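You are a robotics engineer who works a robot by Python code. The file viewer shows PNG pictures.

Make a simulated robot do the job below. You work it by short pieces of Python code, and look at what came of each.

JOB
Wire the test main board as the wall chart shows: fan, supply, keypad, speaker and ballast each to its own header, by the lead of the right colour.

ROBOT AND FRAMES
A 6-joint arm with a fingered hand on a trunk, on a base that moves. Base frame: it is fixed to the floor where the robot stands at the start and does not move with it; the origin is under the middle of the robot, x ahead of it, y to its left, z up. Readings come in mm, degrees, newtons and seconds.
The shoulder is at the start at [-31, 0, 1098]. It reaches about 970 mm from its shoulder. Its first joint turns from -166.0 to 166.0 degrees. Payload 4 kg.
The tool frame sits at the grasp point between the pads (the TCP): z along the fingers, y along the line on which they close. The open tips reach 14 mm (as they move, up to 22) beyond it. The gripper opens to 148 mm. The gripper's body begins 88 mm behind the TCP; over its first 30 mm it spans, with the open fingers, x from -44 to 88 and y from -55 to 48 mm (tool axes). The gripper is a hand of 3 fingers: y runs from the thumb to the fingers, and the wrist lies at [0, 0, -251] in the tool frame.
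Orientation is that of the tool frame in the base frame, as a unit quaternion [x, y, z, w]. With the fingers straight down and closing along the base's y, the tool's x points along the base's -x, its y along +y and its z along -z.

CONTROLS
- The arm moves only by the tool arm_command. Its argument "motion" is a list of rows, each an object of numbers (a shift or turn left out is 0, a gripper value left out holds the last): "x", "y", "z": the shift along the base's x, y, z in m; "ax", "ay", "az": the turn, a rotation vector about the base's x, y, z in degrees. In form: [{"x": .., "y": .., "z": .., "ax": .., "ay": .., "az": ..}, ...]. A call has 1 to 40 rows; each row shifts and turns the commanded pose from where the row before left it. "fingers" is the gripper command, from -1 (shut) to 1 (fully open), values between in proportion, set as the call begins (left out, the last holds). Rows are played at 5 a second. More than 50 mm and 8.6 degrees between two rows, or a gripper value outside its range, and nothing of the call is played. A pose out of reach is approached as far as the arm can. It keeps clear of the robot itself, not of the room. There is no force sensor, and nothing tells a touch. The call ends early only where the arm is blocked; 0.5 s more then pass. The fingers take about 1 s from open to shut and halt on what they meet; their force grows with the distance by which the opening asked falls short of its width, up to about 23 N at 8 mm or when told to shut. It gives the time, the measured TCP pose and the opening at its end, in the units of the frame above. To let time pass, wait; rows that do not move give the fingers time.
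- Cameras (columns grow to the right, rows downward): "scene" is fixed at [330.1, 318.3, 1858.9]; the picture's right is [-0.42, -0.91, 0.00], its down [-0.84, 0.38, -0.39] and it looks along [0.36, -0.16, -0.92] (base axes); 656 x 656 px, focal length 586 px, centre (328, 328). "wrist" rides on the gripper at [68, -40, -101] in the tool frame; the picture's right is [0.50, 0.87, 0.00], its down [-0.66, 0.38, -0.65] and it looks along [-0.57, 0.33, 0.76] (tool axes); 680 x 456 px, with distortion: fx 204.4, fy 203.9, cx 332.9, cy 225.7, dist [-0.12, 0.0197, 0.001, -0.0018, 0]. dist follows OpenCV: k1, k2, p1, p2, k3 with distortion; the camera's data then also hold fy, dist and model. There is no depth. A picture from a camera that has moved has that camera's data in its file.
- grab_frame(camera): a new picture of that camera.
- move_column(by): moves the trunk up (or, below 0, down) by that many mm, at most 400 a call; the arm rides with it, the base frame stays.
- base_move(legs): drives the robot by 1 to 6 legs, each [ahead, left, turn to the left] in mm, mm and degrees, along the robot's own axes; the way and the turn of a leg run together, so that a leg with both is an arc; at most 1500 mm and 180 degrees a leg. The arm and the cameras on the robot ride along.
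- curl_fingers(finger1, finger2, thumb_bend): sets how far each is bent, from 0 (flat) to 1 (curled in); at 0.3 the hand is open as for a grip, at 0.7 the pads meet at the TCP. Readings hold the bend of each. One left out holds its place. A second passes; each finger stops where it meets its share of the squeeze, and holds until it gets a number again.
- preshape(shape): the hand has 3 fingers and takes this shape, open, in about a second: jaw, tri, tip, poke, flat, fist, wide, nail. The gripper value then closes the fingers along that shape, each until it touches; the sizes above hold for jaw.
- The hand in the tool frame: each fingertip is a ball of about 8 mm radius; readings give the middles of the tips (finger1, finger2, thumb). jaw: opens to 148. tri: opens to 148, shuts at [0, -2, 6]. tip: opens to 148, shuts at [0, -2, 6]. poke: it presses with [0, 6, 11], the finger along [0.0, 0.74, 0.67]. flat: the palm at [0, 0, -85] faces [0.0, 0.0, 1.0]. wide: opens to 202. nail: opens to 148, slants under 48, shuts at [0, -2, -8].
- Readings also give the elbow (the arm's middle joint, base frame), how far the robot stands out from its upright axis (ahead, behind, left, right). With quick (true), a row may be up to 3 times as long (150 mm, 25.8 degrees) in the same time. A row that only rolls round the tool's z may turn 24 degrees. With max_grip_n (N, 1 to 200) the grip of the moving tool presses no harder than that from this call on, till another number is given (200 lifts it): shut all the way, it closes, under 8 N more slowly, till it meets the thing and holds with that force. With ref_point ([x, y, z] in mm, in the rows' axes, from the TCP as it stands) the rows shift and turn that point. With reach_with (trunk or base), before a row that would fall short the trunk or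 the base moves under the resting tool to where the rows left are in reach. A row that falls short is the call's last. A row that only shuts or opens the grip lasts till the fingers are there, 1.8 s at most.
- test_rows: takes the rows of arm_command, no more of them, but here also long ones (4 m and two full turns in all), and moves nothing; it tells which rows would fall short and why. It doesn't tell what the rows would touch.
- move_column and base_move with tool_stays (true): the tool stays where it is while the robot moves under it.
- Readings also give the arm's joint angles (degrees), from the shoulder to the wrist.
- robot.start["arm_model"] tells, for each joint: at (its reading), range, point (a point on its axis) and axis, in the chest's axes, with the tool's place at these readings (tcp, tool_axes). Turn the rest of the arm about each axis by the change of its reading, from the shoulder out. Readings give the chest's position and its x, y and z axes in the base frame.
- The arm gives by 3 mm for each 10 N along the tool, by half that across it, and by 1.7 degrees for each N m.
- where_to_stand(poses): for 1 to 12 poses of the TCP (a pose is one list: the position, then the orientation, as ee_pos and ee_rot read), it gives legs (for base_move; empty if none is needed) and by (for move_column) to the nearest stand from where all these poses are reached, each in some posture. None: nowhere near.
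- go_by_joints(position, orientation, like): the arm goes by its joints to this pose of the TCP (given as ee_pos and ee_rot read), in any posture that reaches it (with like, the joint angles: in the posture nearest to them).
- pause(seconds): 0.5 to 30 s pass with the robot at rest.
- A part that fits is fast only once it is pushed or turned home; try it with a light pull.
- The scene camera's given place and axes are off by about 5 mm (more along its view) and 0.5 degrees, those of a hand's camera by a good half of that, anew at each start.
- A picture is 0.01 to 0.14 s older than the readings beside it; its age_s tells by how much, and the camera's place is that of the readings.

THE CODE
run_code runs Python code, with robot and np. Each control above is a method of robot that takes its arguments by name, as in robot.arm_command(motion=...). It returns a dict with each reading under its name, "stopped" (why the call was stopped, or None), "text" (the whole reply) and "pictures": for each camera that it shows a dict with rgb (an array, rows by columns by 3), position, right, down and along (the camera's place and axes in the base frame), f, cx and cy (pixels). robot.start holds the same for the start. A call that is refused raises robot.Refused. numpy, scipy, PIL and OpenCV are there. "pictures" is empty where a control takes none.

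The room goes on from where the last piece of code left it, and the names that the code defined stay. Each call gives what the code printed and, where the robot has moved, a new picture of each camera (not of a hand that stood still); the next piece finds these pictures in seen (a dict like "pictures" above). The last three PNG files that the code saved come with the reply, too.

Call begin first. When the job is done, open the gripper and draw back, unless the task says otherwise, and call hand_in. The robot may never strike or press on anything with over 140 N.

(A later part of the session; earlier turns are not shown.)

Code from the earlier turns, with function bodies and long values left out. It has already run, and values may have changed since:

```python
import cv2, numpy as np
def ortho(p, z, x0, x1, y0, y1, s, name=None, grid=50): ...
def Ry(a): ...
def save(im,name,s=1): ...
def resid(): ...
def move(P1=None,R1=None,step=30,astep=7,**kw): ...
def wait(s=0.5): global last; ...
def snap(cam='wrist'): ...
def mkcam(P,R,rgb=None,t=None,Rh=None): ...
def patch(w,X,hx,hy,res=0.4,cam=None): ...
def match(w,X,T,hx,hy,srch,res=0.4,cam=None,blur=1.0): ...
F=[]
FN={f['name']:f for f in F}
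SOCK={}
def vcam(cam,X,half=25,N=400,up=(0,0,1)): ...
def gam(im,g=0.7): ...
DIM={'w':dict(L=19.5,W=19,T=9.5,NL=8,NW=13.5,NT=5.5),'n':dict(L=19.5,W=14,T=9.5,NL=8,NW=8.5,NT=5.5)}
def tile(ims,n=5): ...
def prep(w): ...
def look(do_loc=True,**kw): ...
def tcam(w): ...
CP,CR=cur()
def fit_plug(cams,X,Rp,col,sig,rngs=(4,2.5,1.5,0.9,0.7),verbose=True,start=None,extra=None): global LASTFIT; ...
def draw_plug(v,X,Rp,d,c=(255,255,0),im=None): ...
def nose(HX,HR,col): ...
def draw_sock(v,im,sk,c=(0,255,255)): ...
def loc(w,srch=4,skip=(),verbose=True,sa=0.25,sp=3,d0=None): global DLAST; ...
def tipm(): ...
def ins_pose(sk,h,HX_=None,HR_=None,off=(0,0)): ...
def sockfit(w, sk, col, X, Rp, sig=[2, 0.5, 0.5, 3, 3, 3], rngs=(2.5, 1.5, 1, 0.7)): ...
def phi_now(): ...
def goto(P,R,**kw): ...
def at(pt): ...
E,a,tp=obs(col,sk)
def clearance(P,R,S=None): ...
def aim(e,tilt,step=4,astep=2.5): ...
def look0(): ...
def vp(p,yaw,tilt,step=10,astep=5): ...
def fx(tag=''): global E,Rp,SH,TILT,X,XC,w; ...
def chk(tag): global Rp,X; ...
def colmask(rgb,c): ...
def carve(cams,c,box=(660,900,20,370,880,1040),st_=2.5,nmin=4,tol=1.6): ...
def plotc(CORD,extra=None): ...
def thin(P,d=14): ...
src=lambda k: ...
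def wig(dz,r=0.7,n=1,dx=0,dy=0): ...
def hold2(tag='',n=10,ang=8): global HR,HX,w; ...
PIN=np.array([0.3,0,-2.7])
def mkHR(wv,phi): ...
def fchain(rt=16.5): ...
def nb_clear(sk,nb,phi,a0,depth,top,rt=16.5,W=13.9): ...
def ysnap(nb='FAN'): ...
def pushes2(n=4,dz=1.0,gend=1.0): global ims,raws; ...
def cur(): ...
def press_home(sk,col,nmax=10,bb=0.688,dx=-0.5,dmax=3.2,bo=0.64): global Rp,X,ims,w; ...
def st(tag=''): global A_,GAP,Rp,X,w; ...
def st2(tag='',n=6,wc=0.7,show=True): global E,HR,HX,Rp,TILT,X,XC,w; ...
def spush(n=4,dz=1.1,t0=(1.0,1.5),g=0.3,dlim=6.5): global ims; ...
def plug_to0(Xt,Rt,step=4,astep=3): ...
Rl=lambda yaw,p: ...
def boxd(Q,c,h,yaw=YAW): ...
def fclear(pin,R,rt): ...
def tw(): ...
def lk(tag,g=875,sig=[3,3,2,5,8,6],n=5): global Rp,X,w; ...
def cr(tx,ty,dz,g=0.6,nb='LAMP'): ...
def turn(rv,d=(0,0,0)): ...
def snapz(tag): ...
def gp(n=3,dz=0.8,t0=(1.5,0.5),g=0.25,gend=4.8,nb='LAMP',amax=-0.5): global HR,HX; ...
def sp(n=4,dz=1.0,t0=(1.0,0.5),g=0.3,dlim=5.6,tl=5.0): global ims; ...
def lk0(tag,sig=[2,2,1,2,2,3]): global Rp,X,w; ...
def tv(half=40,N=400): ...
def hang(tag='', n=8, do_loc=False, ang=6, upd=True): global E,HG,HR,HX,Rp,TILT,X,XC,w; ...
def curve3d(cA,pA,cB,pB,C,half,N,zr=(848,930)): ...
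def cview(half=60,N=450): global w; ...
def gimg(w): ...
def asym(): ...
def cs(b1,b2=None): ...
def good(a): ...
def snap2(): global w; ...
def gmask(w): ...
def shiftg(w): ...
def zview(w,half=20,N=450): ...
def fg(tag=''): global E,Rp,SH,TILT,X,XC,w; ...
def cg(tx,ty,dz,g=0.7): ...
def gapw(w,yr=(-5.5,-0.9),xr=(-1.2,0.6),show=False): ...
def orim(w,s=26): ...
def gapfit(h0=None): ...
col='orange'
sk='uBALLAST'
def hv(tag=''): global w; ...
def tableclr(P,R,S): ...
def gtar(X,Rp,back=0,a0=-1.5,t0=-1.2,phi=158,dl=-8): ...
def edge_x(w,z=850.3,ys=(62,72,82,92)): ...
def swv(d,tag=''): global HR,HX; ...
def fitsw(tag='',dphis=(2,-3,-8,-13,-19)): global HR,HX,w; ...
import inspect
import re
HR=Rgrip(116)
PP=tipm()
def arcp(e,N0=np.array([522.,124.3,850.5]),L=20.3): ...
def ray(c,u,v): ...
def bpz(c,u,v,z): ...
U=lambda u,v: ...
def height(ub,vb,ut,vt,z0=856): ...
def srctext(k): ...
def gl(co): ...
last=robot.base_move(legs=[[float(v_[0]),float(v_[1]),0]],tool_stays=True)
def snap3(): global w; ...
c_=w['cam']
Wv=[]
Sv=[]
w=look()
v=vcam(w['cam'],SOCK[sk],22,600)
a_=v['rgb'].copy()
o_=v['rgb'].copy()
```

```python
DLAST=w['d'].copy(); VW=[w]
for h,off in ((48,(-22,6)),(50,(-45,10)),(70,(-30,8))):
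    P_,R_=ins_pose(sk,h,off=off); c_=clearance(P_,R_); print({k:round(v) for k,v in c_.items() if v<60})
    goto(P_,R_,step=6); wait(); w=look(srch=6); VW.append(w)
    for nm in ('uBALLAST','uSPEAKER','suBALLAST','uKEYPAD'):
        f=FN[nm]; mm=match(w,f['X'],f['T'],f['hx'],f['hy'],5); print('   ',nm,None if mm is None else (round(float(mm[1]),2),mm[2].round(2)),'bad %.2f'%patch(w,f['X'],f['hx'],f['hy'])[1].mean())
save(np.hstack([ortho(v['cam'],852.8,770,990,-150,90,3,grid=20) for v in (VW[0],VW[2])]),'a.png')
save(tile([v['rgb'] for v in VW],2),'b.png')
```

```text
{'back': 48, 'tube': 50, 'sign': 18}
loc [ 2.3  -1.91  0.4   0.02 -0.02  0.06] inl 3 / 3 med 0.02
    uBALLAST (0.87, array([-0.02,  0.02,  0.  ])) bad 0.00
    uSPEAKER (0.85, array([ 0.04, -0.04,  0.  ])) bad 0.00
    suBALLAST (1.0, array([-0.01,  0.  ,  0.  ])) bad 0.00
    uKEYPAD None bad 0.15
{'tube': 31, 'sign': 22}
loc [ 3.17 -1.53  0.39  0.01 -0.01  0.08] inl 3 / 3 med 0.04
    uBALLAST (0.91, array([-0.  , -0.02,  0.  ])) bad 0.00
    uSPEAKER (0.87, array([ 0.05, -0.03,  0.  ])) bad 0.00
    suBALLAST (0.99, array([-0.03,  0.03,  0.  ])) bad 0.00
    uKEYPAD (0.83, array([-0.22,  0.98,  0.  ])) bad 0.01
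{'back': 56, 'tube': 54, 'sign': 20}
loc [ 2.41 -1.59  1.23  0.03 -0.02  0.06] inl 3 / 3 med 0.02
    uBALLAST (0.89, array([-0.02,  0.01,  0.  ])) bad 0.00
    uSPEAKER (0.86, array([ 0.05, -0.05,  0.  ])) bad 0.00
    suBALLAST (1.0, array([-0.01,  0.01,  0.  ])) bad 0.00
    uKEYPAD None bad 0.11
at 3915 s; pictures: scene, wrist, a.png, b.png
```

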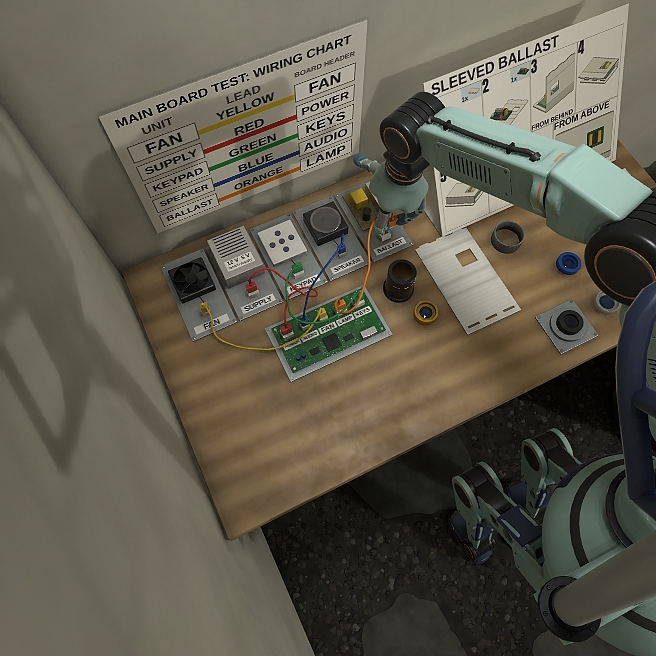

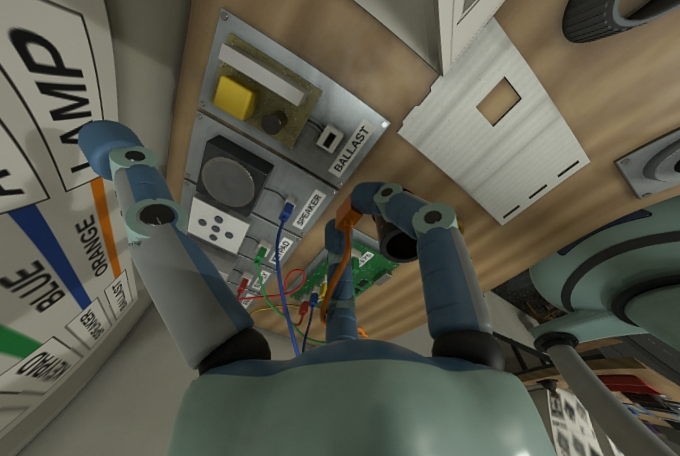

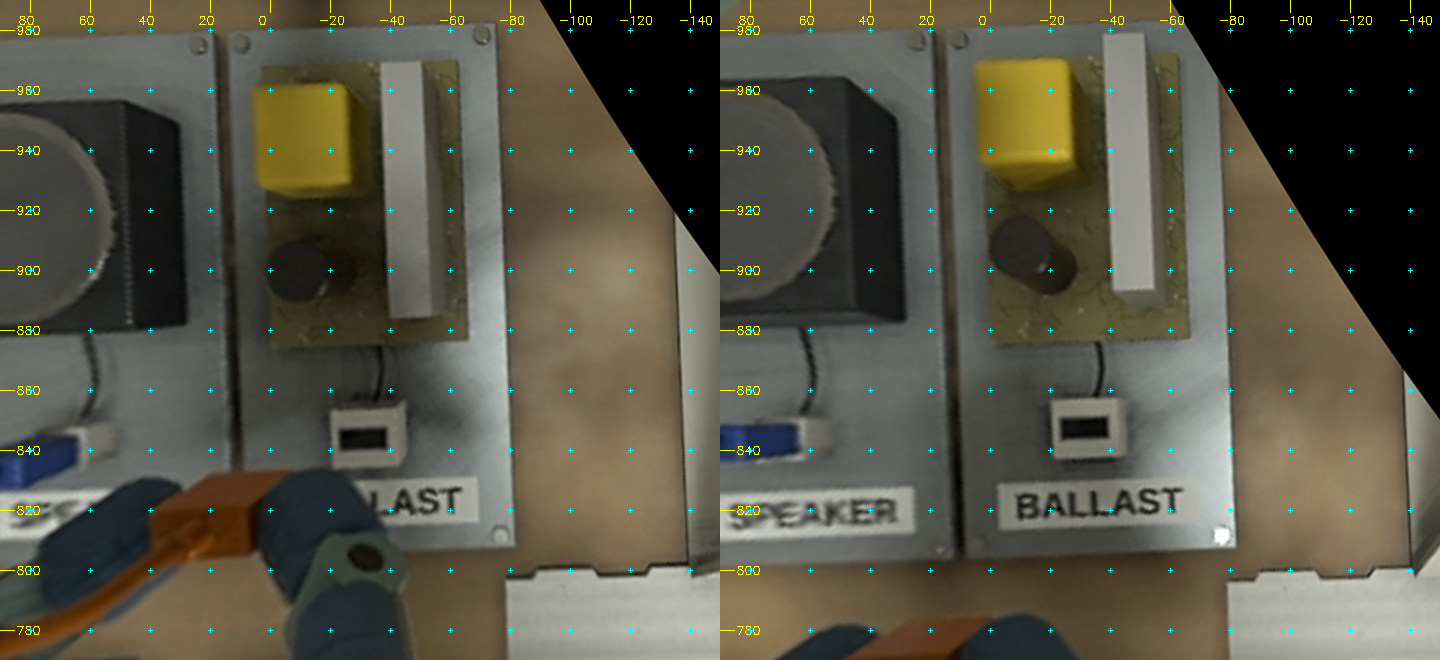

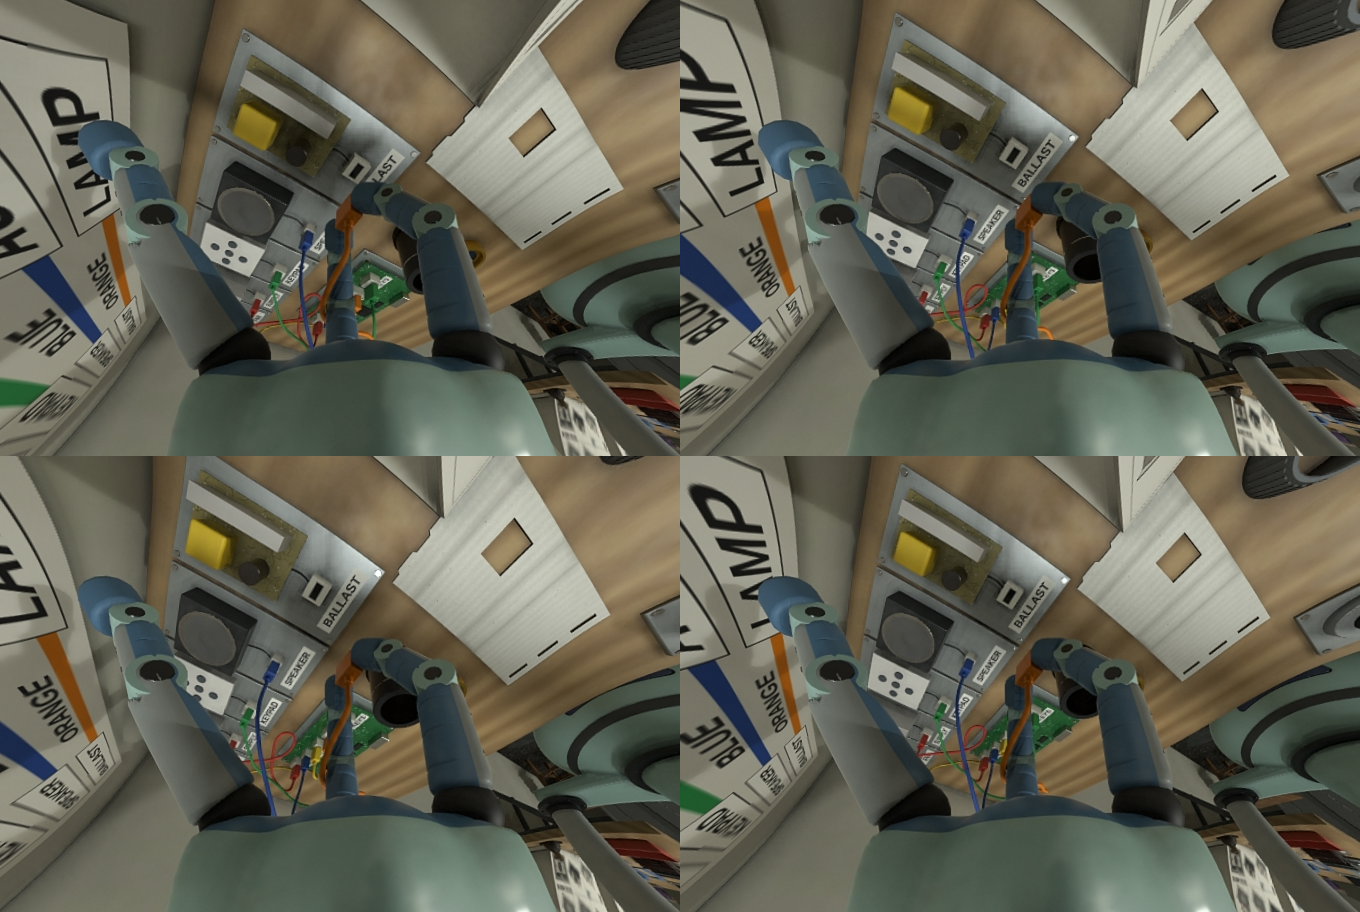

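```python
ref=VW[1]
def onplane(X,z):
    o=ref['cam']['position']; return o+(np.array(X,float)-o)*(z-o[2])/(X[2]-o[2])
cand=[('b_ST',(823,-59,852.8),852.8,7,9),('b_pcbR',(876.5,-65.5,852.8),855,6,6),('b_pcbL',(875,-0.5,852.8),855,6,6),('b_scrR',(978.5,-70.5,852.8),853.3,7,7),('b_scrL',(975,16,852.8),853.3,6,13),
      ('b_card',(798,-81,852.8),851.3,7,9),('b_card2',(800,-108,852.8),851.3,6,9),('b_plate',(810.5,-78,852.8),852.8,6,6),('b_sink',(888,-46,852.8),880,5,8),('b_yel',(933,-24,852.8),877,6,6)]
NEWF=[]
for nm,X0,z0,hx,hy in cand:
    best=[]
    for z in np.arange(z0-5,z0+5.1,1.0):
        X1=onplane(X0,z); T,bad=patch(ref,X1,hx,hy); ds=[]
        for v in (VW[2],VW[3]):
            mm=match(v,X1,T,hx,hy,3)
            if mm: ds.append(np.r_[mm[2][:2],mm[1]])
        if ds: best.append((np.sqrt((np.array(ds)[:,:2]**2).sum(1).mean()),z,np.round(ds,2).tolist()))
    if not best: print(nm,'none'); continue
    b0=min(best); at0=[q for q in best if abs(q[1]-z0)<0.01]; print(nm,'best z %.1f rms %.2f'%(b0[1],b0[0]),b0[2],'| prior',z0,[round(q[0],2) for q in at0])
save(ortho(ref['cam'],852.8,770,990,-150,90,3,grid=20),'a.png')
```

```text
b_ST best z 852.8 rms 0.06 [[0.04, -0.08, 0.97], [-0.01, -0.0, 0.98]] | prior 852.8 [np.float64(0.06)]
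b_pcbR best z 860.0 rms 0.16 [[0.12, -0.12, 0.94], [-0.03, 0.13, 0.95]] | prior 855 [np.float64(0.54)]
b_pcbL best z 858.0 rms 0.30 [[0.34, 0.17, 0.79], [-0.13, 0.11, 0.95]] | prior 855 [np.float64(0.48)]
b_scrR best z 854.3 rms 0.14 [[0.13, -0.01, 0.98]] | prior 853.3 [np.float64(0.14)]
b_scrL best z 853.3 rms 0.09 [[0.1, 0.06, 0.96], [-0.04, 0.03, 0.95]] | prior 853.3 [np.float64(0.09)]
b_card best z 851.3 rms 0.09 [[-0.01, -0.13, 0.99], [-0.02, -0.02, 1.0]] | prior 851.3 [np.float64(0.09)]
b_card2 best z 851.3 rms 0.08 [[0.03, -0.09, 1.0], [-0.0, 0.05, 0.99]] | prior 851.3 [np.float64(0.08)]
b_plate best z 853.8 rms 0.14 [[0.06, 0.01, 0.98], [0.03, 0.19, 0.99]] | prior 852.8 [np.float64(0.18)]
b_sink best z 884.0 rms 0.13 [[0.05, 0.11, 0.97], [-0.0, 0.13, 0.99]] | prior 880 [np.float64(0.43)]
b_yel best z 879.0 rms 0.18 [[0.03, 0.0, 1.0], [0.24, 0.09, 1.0]] | prior 877 [np.float64(0.28)]
at 3915 s; pictures: a.png
```

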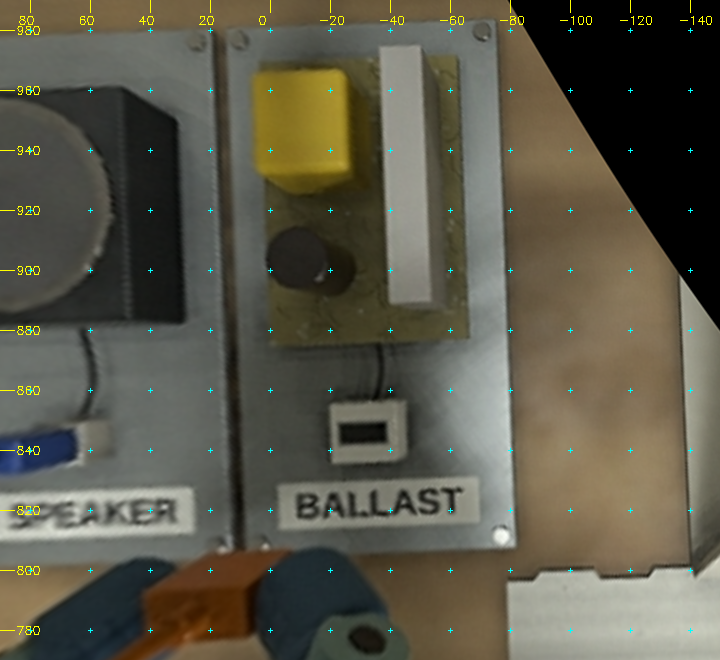

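```python
zz=dict(b_ST=852.8,b_pcbR=860,b_pcbL=859.5,b_scrR=853.5,b_scrL=853.5,b_card=851.3,b_card2=851.3,b_plate=853.2,b_sink=884,b_yel=879.5)
for nm,X0,z0,hx,hy in cand:
    X1=onplane(X0,zz[nm]); f=dict(name=nm,X=X1,hx=hx,hy=hy,T=patch(ref,X1,hx,hy)[0]); F.append(f); FN[nm]=f
for v in VW: loc(v,skip=('s'+sk,)); f=FN['s'+sk]; print('   sock',match(v,f['X'],f['T'],f['hx'],f['hy'],3)[1:])
goto(*ins_pose(sk,40),step=6); wait(); w=look(); VW.append(w)
goto(*ins_pose(sk,25),step=4); wait(); w=look(); VW.append(w)
mt=tipm(); tcs=[tcam(v) for v in VW]; print(last['fingertips'])
for dphi in (0,-3,3):
    R1=HR@Ry(dphi); X2,R2=fit_plug(tcs,mt-R1@PIN,R1,col,[2,2,2,4,5,4],rngs=(1.5,1,0.7,0.6),extra=lambda X,R:[((mt-X)@R[:,1])/0.6])
    print('  ',X2.round(2),'phi %.1f'%np.degrees(np.arctan2(R2[2,0],-R2[1,0])),R2[:,1].round(3),((np.array(last['fingertips'][:2])-X2)@R2).round(1).tolist(),'nose',nose(X2,R2,col).round(2))
    if dphi==0: HX1,HR1=X2,R2
HX,HR=HX1,HR1; PIN[:]=(mt-HX)@HR
Y0=None; Z=[]; fg('25')
v=vcam(tcs[-1],[0,7,10],22,900,(0,0,-1)); v['rgb']=gam(v['rgb'],0.7); save(np.hstack([Z[-1],v['rgb'].copy(),draw_plug(v,HX,HR,DIM['w'])]),'a.png')
```

```text
loc [ 2.34 -0.81  0.52 -0.07 -0.24  0.04] inl 6 / 9 med 0.10
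   sock (np.float32(0.990252), array([-0.14,  0.03,  0.  ]))
loc [ 2.29 -1.92  0.41  0.03 -0.02  0.06] inl 12 / 12 med 0.01
   sock (np.float32(0.9950683), array([-0.01,  0.01,  0.  ]))
loc [ 3.19 -1.52  0.36  0.04  0.03  0.05] inl 10 / 10 med 0.08
   sock (np.float32(0.99340934), array([-0.06,  0.04,  0.  ]))
loc [ 2.43 -1.76  1.11  0.1   0.    0.06] inl 12 / 12 med 0.07
   sock (np.float32(0.99605596), array([-0.03, -0.07,  0.  ]))
loc [ 2.38 -1.35  0.23 -0.01 -0.14  0.07] inl 8 / 11 med 0.16
loc [ 3.23 -1.97  1.52  0.04 -0.03  0.09] inl 8 / 11 med 0.26
[[13.8, 7.0, 5.3], [-13.3, 6.7, 5.4], [0.3, -118.0, -19.1]]
plug fit [-0.71 -0.48  0.36 -0.47 -0.29 -0.17] n 462 inl 440 med px 0.10
   [1.15 5.85 5.92] phi 94.7 [-1.   -0.03  0.01] [[-0.5, -12.7, -0.8], [-0.5, 14.4, -1.3]] nose [ 1.21  7.31 23.54]
plug fit [-0.66 -0.48  0.34 -0.47  2.7  -0.16] n 462 inl 440 med px 0.10
   [1.15 5.85 5.92] phi 94.7 [-1.   -0.03  0.01] [[-0.5, -12.7, -0.8], [-0.5, 14.4, -1.3]] nose [ 1.2   7.31 23.54]
plug fit [-0.77 -0.48  0.39 -0.46 -3.29 -0.18] n 462 inl 440 med px 0.10
   [1.15 5.85 5.92] phi 94.7 [-1.   -0.03  0.01] [[-0.5, -12.7, -0.8], [-0.5, 14.4, -1.3]] nose [ 1.21  7.31 23.53]
25 E [ 1.35 -1.17 27.05] tilt [-0.1 -0.3  0.6] shift [0. 0. 0. 0.] d [ 3.3 -2.   1.6] 7 [[13.8, 7.0, 5.3], [-13.3, 6.7, 5.4]]
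at 3919 s; pictures: scene, wrist
```

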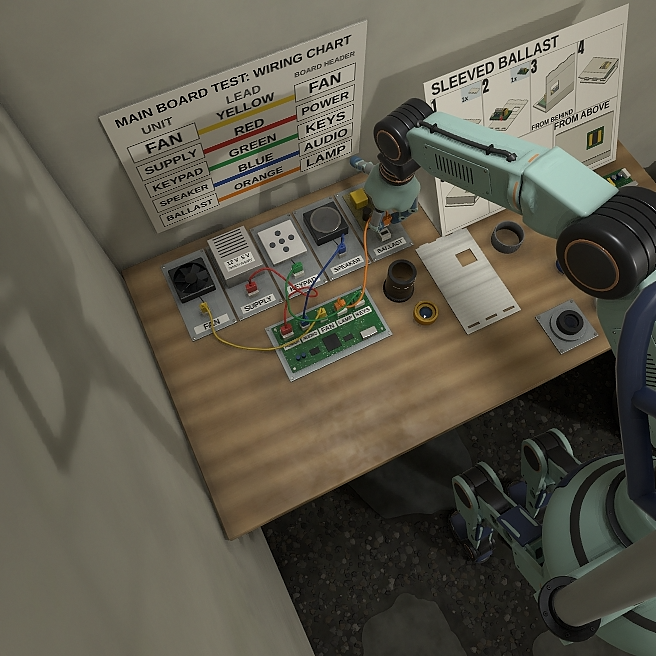

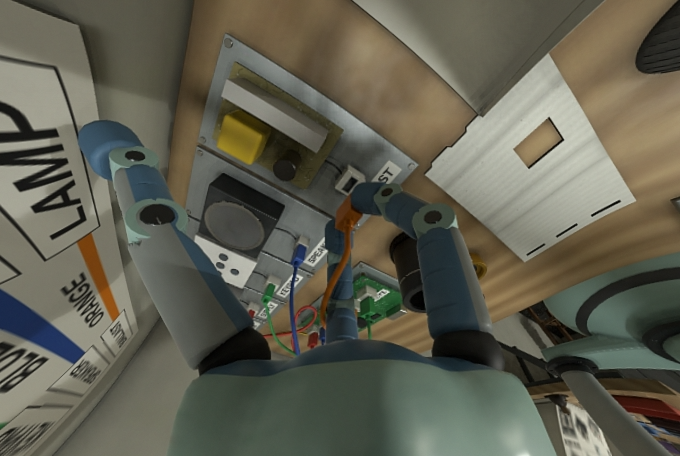

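```python
HX,HR=fit_plug(tcs,HX,HR,col,[2,2,2,4,5,4],rngs=(1.0,0.7,0.6),extra=lambda X,R:[((mt-X)@R[:,1])/0.17]); PIN[:]=(mt-HX)@HR
print(HX.round(2),'phi %.1f'%phi_now(),HR[:,1].round(3),PIN.round(2),nose(HX,HR,col).round(2))
Z=[]; fg('25'); aim((0,0,12),(0,0,0)); fg('12')
f=FN['s'+sk]; print('sock',match(w,f['X'],f['T'],f['hx'],f['hy'],3),last['joint angles'],{k:round(v) for k,v in clearance(w['TP'],w['TR']).items() if v<60})
v=vcam(tcam(w),[0,7,10],22,450,(0,0,-1)); v['rgb']=gam(v['rgb'],0.7); save(np.hstack(Z+[np.vstack([v['rgb'].copy(),draw_plug(v,HX,HR,DIM['w'])])]),'a.png'); save(orim(w),'b.png')
```

```text
plug fit [ 0.95  0.68 -0.36  0.35 -0.14  0.46] n 459 inl 436 med px 0.13
[0.46 6.27 6.84] phi 94.6 [-1.   -0.04 -0.  ] [-1.44  0.2  -0.7 ] [ 0.38  7.68 24.46]
25 E [ 1.02 -0.35 26.07] tilt [ 0.3 -0.4  0.2] shift [0. 0. 0. 0.] d [ 3.3 -2.   1.6] 7 [[13.8, 7.0, 5.3], [-13.3, 6.7, 5.4]]
12 E [-1.26  0.51 11.51] tilt [-0.1 -0.2  0.2] shift [0. 0. 0. 0.] d [ 1.9 -1.4  1.1] 4 [[13.8, 7.0, 5.3], [-13.3, 6.7, 5.4]]
sock None [-15.4, 37.1, 0.0, 67.8, -4.8, 60.6, -166.2] {'back': 28, 'tube': 50, 'sign': 13}
at 3921 s; pictures: scene, wrist, a.png, b.png
```

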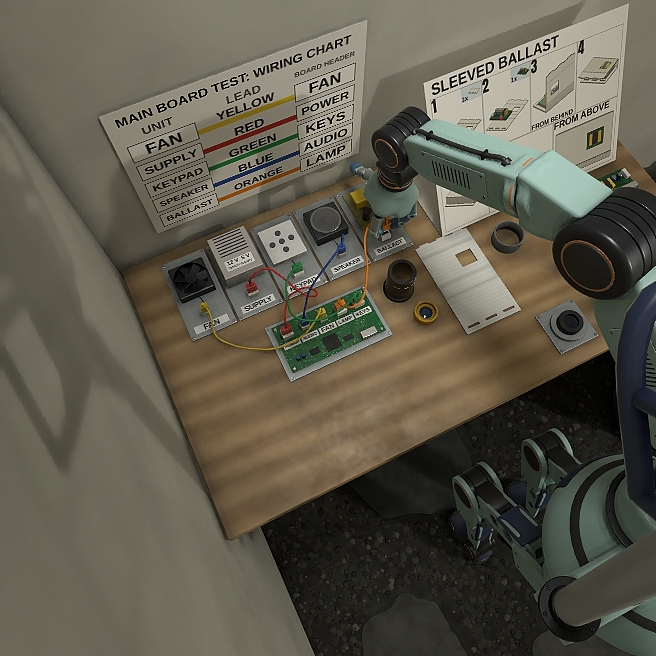

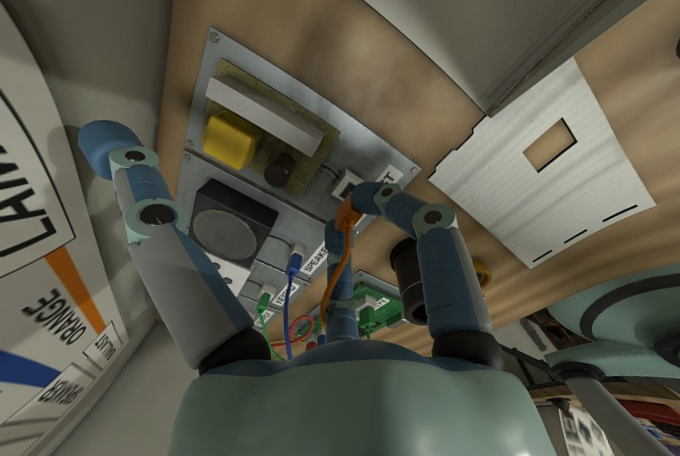

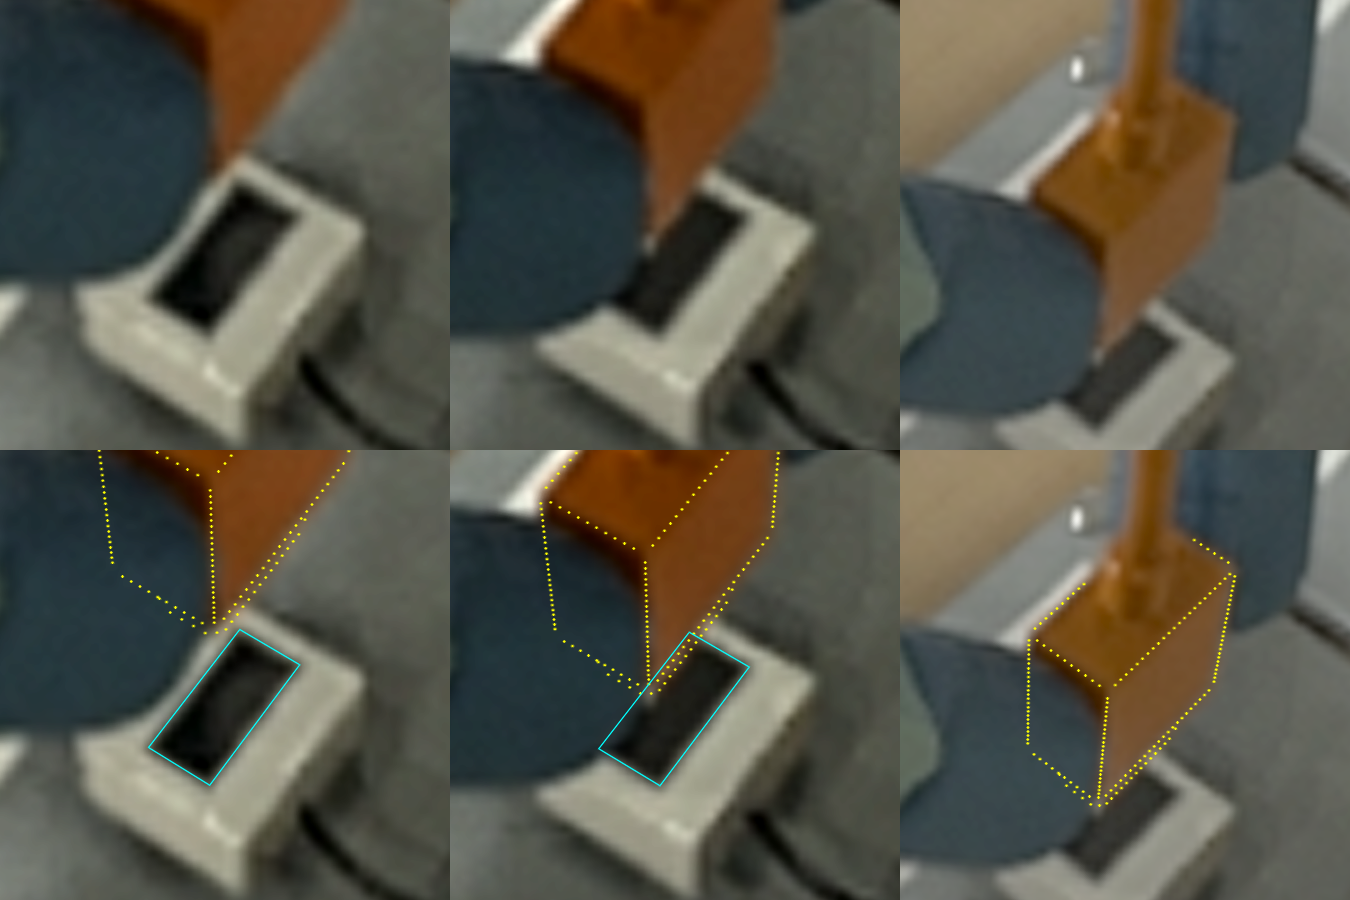

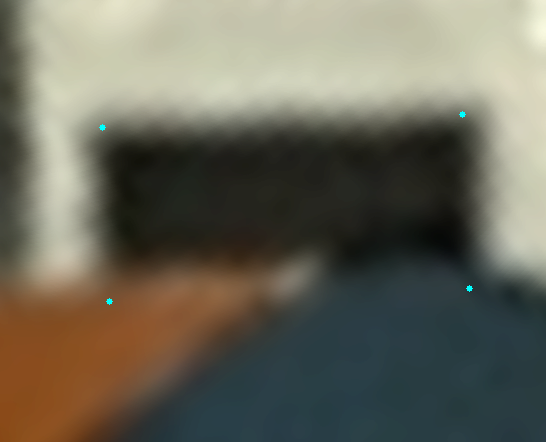

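```python
for nm in zz:
    f=FN[nm]; mm=match(w,f['X'],f['T'],f['hx'],f['hy'],2); T,bad=patch(w,f['X'],f['hx'],f['hy']); print(nm,None if mm is None else (round(float(mm[1]),2),mm[2][:2].round(2)),'bad %.2f'%bad.mean())
    if bad.mean()>0.01 or nm=='b_ST': f['off']=True
    else: f['T']=T
def omask(w):
    v=vcam(tcam(w),[0,7,6],20,400,(0,0,-1)); f=v['rgb'].astype(np.float32); return cv2.GaussianBlur(np.clip((f[...,0]-f[...,2])/(f.sum(2)+30),0.15,0.45),(0,0),2)
GM=omask; Y0=GM(w); BOX=[(70,170,230,330),(215,310,165,270)]
vis=np.clip((Y0-0.15)*800,0,255).astype(np.uint8); vis=cv2.cvtColor(vis,cv2.COLOR_GRAY2RGB)
for r0,r1,c0,c1 in BOX: cv2.rectangle(vis,(c0,r0),(c1,r1),(255,0,0),1)
Z=[]; fg('12'); cg(0,0,-4,0.8); cg(0,0,-3,0.8); cg(0,0,-1.5,0.7)
save(np.hstack(Z[1:]),'a.png'); save(np.hstack([vis,cv2.resize(orim(w),(494,400))]),'b.png')
```

```text
b_ST (0.7, array([-0.08, -0.06])) bad 0.01
b_pcbR None bad 0.00
b_pcbL (0.7, array([ 0.38, -0.8 ])) bad 0.00
b_scrR (0.98, array([0.02, 0.06])) bad 0.00
b_scrL (0.97, array([ 0.03, -0.03])) bad 0.00
b_card (0.99, array([-0.11, -0.01])) bad 0.00
b_card2 (0.99, array([0.06, 0.21])) bad 0.00
b_plate (0.86, array([-0.56, -0.51])) bad 0.00
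b_sink (0.93, array([ 0.68, -0.18])) bad 0.00
b_yel (0.99, array([-0.14, -0.31])) bad 0.00
12 E [-1.26  0.5  11.53] tilt [-0.1 -0.2  0.2] shift [ 0.   0.   0.  -0.1] d [ 1.9 -1.4  1.1] 9 [[13.8, 7.0, 5.3], [-13.3, 6.7, 5.4]]
cr E [ 0.54 -0.37  7.48] tilt [-0.1 -0.2  0.2] shift [0. 0. 0. 0.] d [ 2.7 -1.9  1.1] 8 [[13.8, 7.0, 5.3], [-13.3, 6.7, 5.4]]
cr E [ 0.5  -0.32  3.35] tilt [-0.1 -0.2  0.2] shift [0.  0.  0.  0.1] d [ 3.1 -2.1 -0.1] 8 [[13.8, 7.0, 5.3], [-13.3, 6.7, 5.4]]
cr E [ 0.48 -0.27  2.24] tilt [-0.1 -0.2  0.2] shift [0.  0.  0.  0.1] d [ 3.5 -2.3  0.3] 7 [[13.8, 7.0, 5.3], [-13.3, 6.7, 5.4]]
at 3924 s; pictures: scene, wrist, a.png, b.png
```

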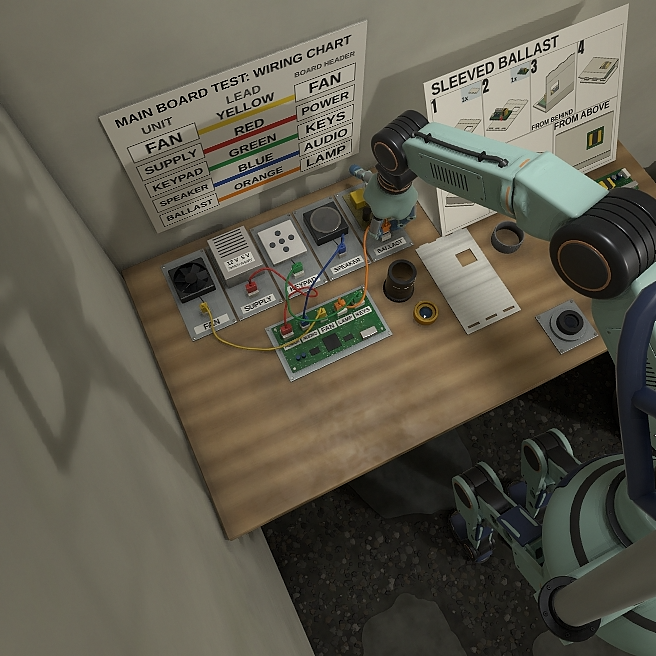

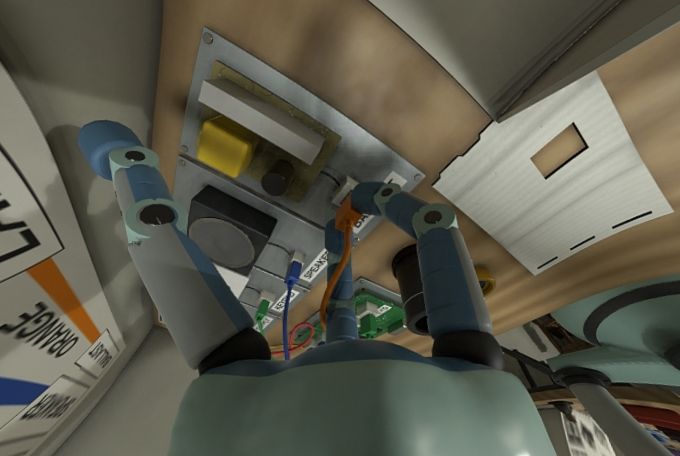

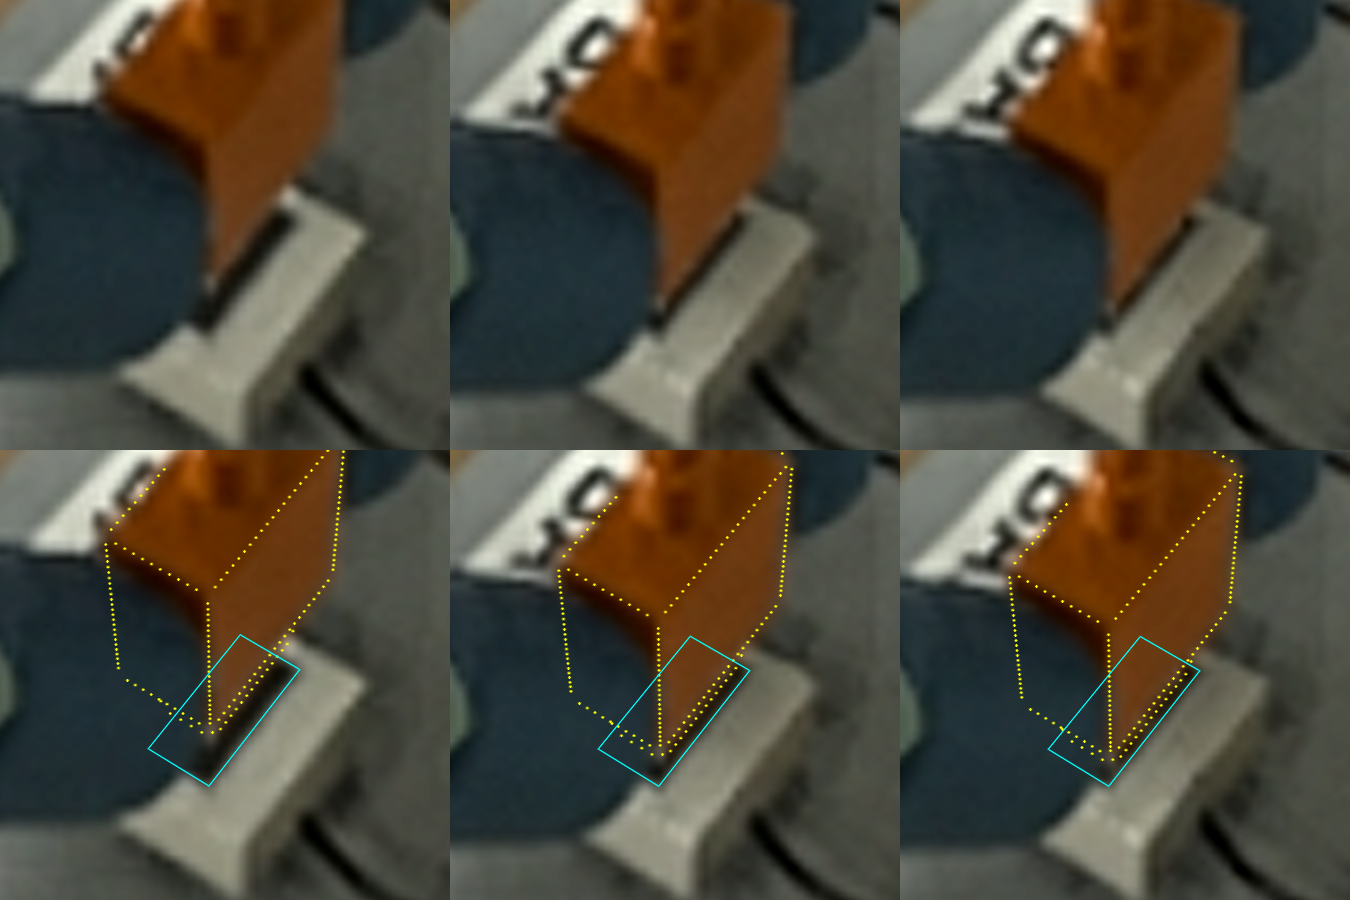

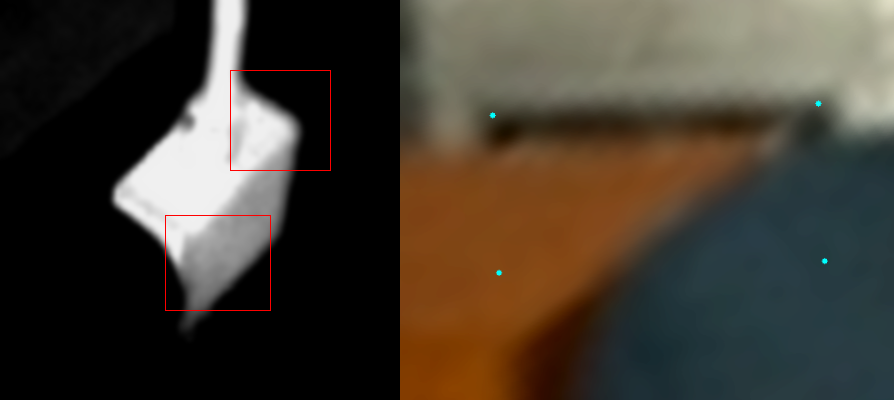

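```python
Z=[]
for i in range(4):
    cg(-0.1,-0.05,0,0.6)
    if abs(E[0]+0.1)<0.2 and abs(E[1]+0.05)<0.25: break
for i in range(3):
    cg(-0.1,-0.05,-1.0,0.4)
    if np.abs(SH).max()>0.35: break
save(np.hstack(Z[-3:]),'a.png'); save(orim(w),'b.png')
```

```text
cr E [-0.34  0.19  2.37] tilt [-0.1 -0.1  0.2] shift [0.  0.  0.  0.1] d [ 3.  -2.   0.4] 8 [[13.8, 7.0, 5.3], [-13.3, 6.7, 5.4]]
cr E [0.01 1.11 2.19] tilt [-0.1 -0.2  0.2] shift [0.  0.  0.  0.1] d [ 3.1 -0.9  0.3] 9 [[13.8, 7.0, 5.3], [-13.3, 6.7, 5.4]]
cr E [-0.38  0.34  1.2 ] tilt [-0.1 -0.2  0.2] shift [-0.2 -0.2  0.1  0.2] d [ 2.8 -1.  -0.7] 9 [[13.8, 7.0, 5.3], [-13.3, 6.7, 5.4]]
cr E [-0.19 -0.44  1.7 ] tilt [-0.1 -0.2  0.2] shift [-0.2 -0.1  0.   0.1] d [ 2.9 -1.5 -0.2] 6 [[13.8, 7.0, 5.3], [-13.3, 6.7, 5.4]]
cr E [-0.93  0.04  1.79] tilt [-0.1 -0.2  0.2] shift [-0.3 -0.1  0.2  0.5] d [ 2.1 -1.2  0.9] 7 [[13.8, 7.0, 5.3], [-13.3, 6.7, 5.4]]
at 3929 s; pictures: scene, wrist, a.png, b.png
```

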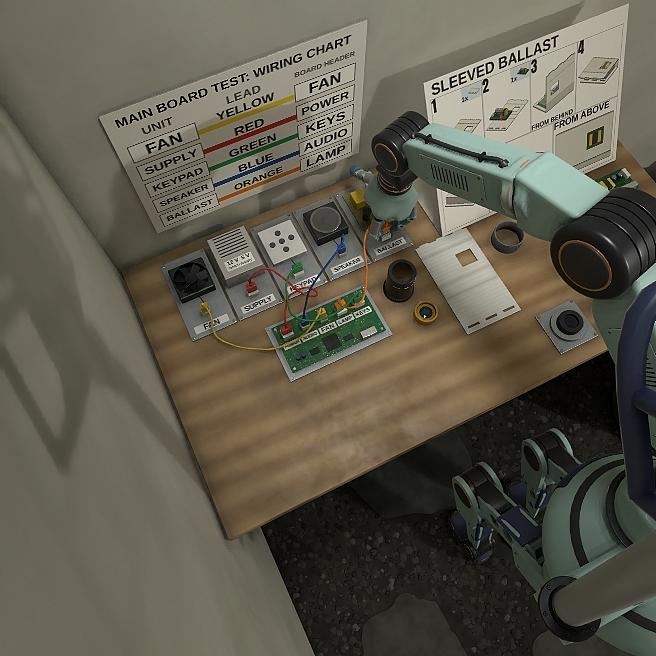

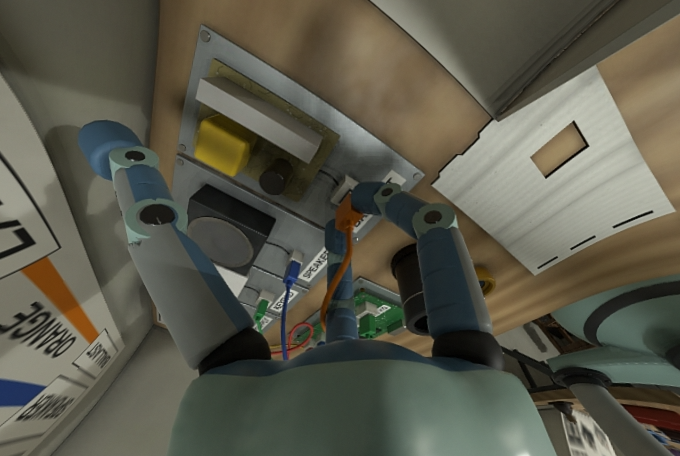

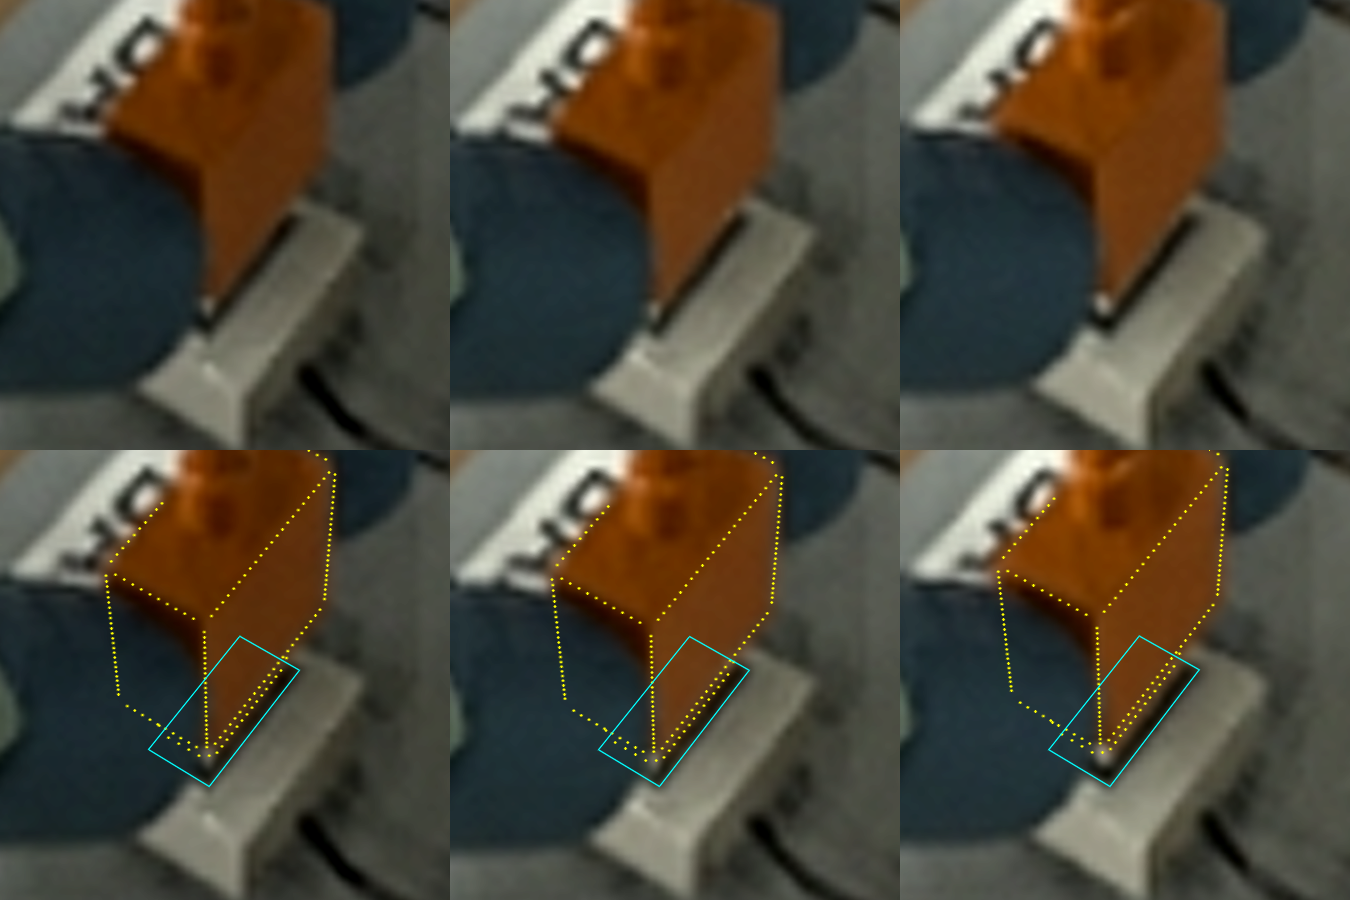

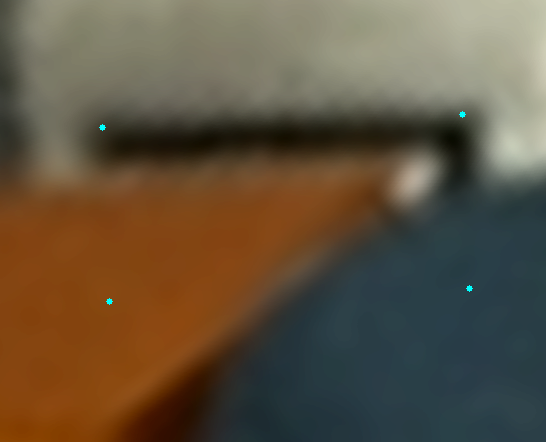

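```python
Z=[]; TX,TY=0.5,-0.9
move(CP+[0,0,3.2]); wait(); fg('up')
for i in range(5):
    cg(TX,TY,0 if E[2]>2.8 else 0.7,0.55)
    if abs(E[0]-TX)<0.25 and abs(E[1]-TY)<0.3: break
for i in range(5):
    cg(TX,TY,-0.9,0.35)
    if np.abs(SH).max()>0.35 or E[2]<0: break
save(np.hstack(Z[-3:]),'a.png'); save(orim(w),'b.png')
```

```text
up E [-1.01 -0.05  4.8 ] tilt [-0.1 -0.1  0.2] shift [0.  0.  0.  0.1] d [ 2.  -1.3  0.7] 8 [[13.8, 7.0, 5.3], [-13.3, 6.7, 5.4]]
cr E [-0.15 -0.47  5.63] tilt [-0.1 -0.2  0.2] shift [0.  0.  0.  0.1] d [ 2.  -1.3  1.5] 8 [[13.8, 7.0, 5.3], [-13.3, 6.7, 5.4]]
cr E [ 0.71 -0.89  4.58] tilt [-0.1 -0.2  0.2] shift [-0.1  0.   0.   0.1] d [ 2.5 -1.4  0.5] 7 [[13.8, 7.0, 5.3], [-13.3, 6.7, 5.4]]
cr E [ 0.71 -0.88  4.58] tilt [-0.1 -0.2  0.2] shift [0.  0.  0.  0.1] d [ 2.6 -1.4  1.4] 8 [[13.8, 7.0, 5.3], [-13.3, 6.7, 5.4]]
cr E [ 0.68 -0.85  2.96] tilt [-0.1 -0.2  0.2] shift [0.  0.  0.  0.1] d [ 2.7 -1.4  0.6] 8 [[13.8, 7.0, 5.3], [-13.3, 6.7, 5.4]]
cr E [ 0.61 -0.82  1.92] tilt [-0.2 -0.2  0.2] shift [ 0.1  0.1  0.1 -0.1] d [ 2.6 -1.3  0.5] 6 [[13.8, 7.0, 5.3], [-13.3, 6.7, 5.4]]
cr E [ 0.51 -0.8   1.17] tilt [-0.1 -0.2  0.2] shift [ 0.1  0.   0.1 -0.2] d [ 2.6 -1.3  0.6] 6 [[13.8, 7.0, 5.3], [-13.3, 6.7, 5.4]]
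cr E [ 0.   -1.47  0.58] tilt [-0.1 -0.2  0.2] shift [-0.2 -0.2  0.   0.1] d [ 2.1 -1.9  0.9] 7 [[13.8, 7.0, 5.3], [-13.3, 6.7, 5.4]]
at 3936 s; pictures: scene, wrist, a.png, b.png
```

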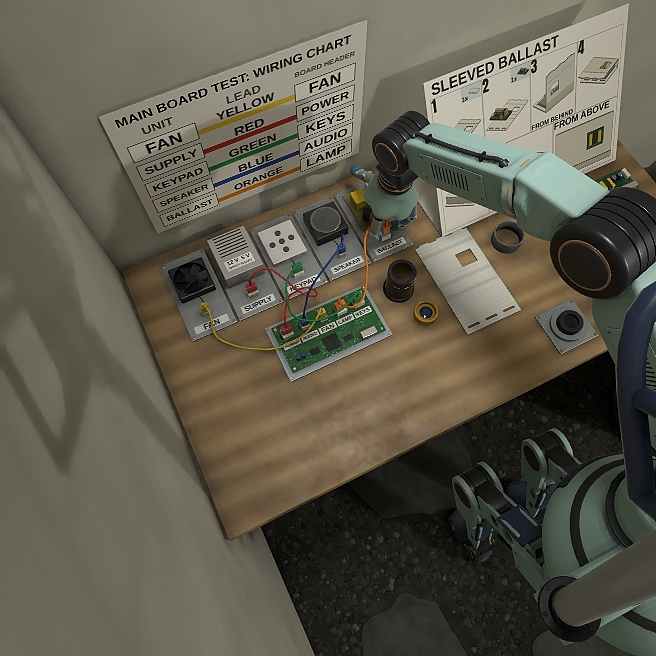

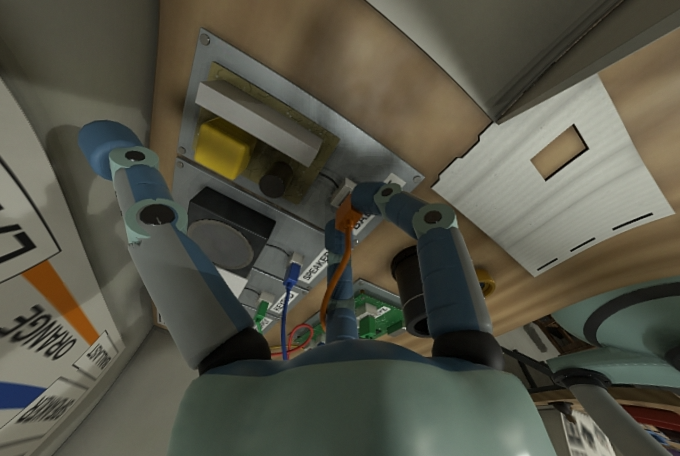

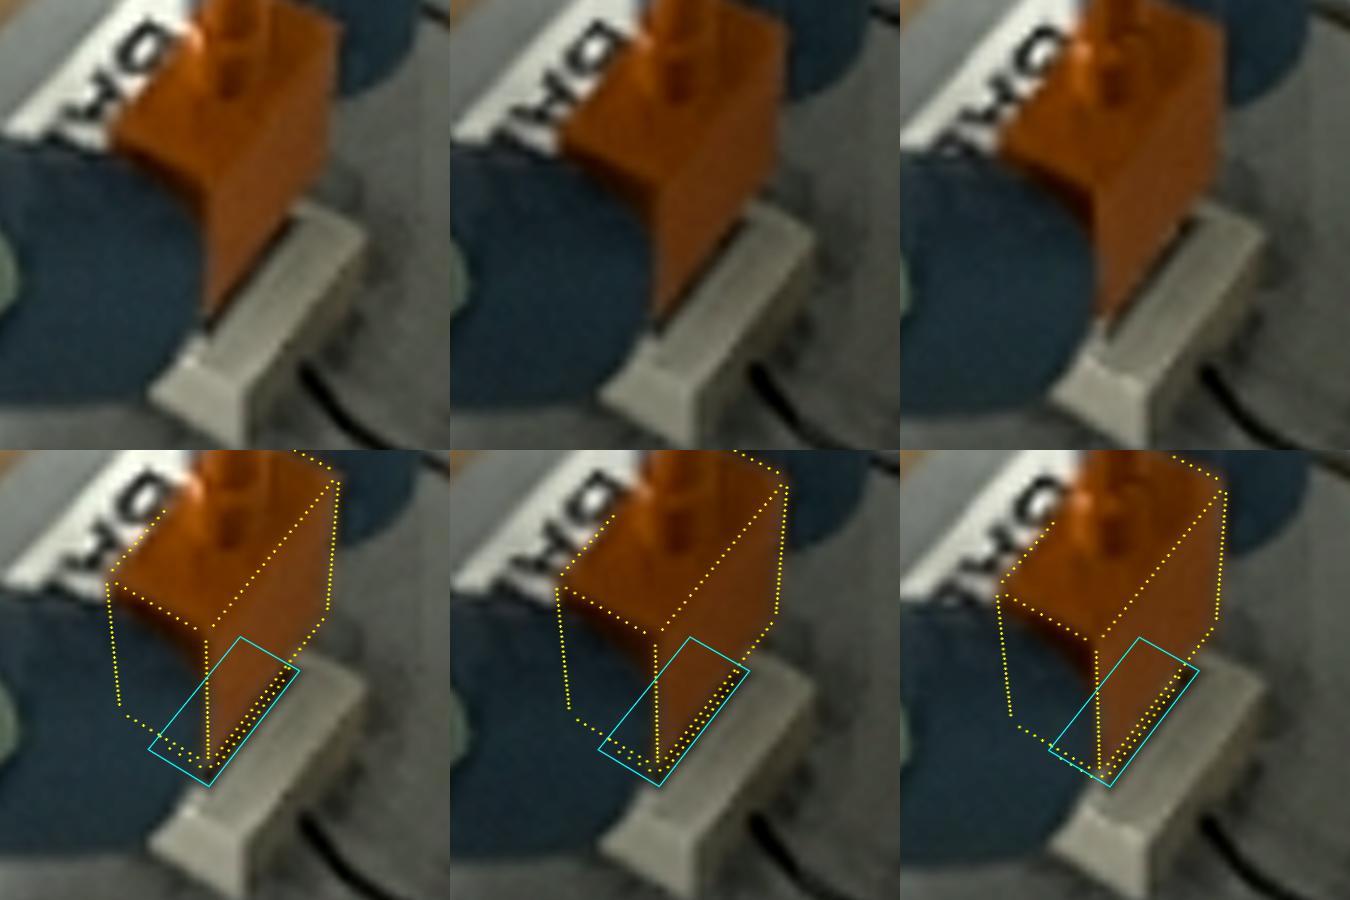

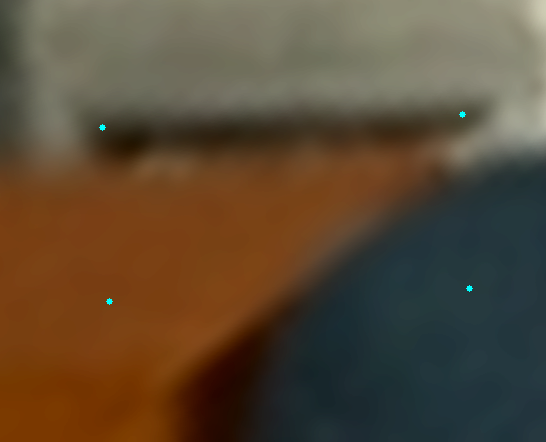

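```python
Z=[]; TX,TY=0.3,-1.0
for i in range(5):
    cg(TX,TY,-0.9,0.35)
    if np.abs(SH).max()>0.55 or w['d'][2]>3.0: break
gapfit(DIM['w']['L']/2+7.7+E[2]-1.7)
save(np.hstack(Z[-3:]),'a.png'); save(orim(w),'b.png')
```

```text
cr E [ 0.18 -0.87 -0.18] tilt [-0.2 -0.2  0.2] shift [ 0.1 -0.3 -0.1 -0.1] d [ 2.1 -1.5  1.1] 8 [[13.8, 7.0, 5.3], [-13.3, 6.7, 5.4]]
cr E [ 0.98 -1.39 -2.02] tilt [-0.2 -0.2  0.2] shift [-3.  -3.  -1.5 -2.2] d [ 2.9 -1.9  0.2] 8 [[14.0, 8.0, 6.9], [-14.4, 9.9, 6.7]]
    gap 3.92 [-1.2 -0.3  0.4] 5 [[-1.4, -15.3, -0.3], [-1.8, 13.1, -3.1]]
at 3938 s; pictures: scene, wrist, a.png, b.png
```

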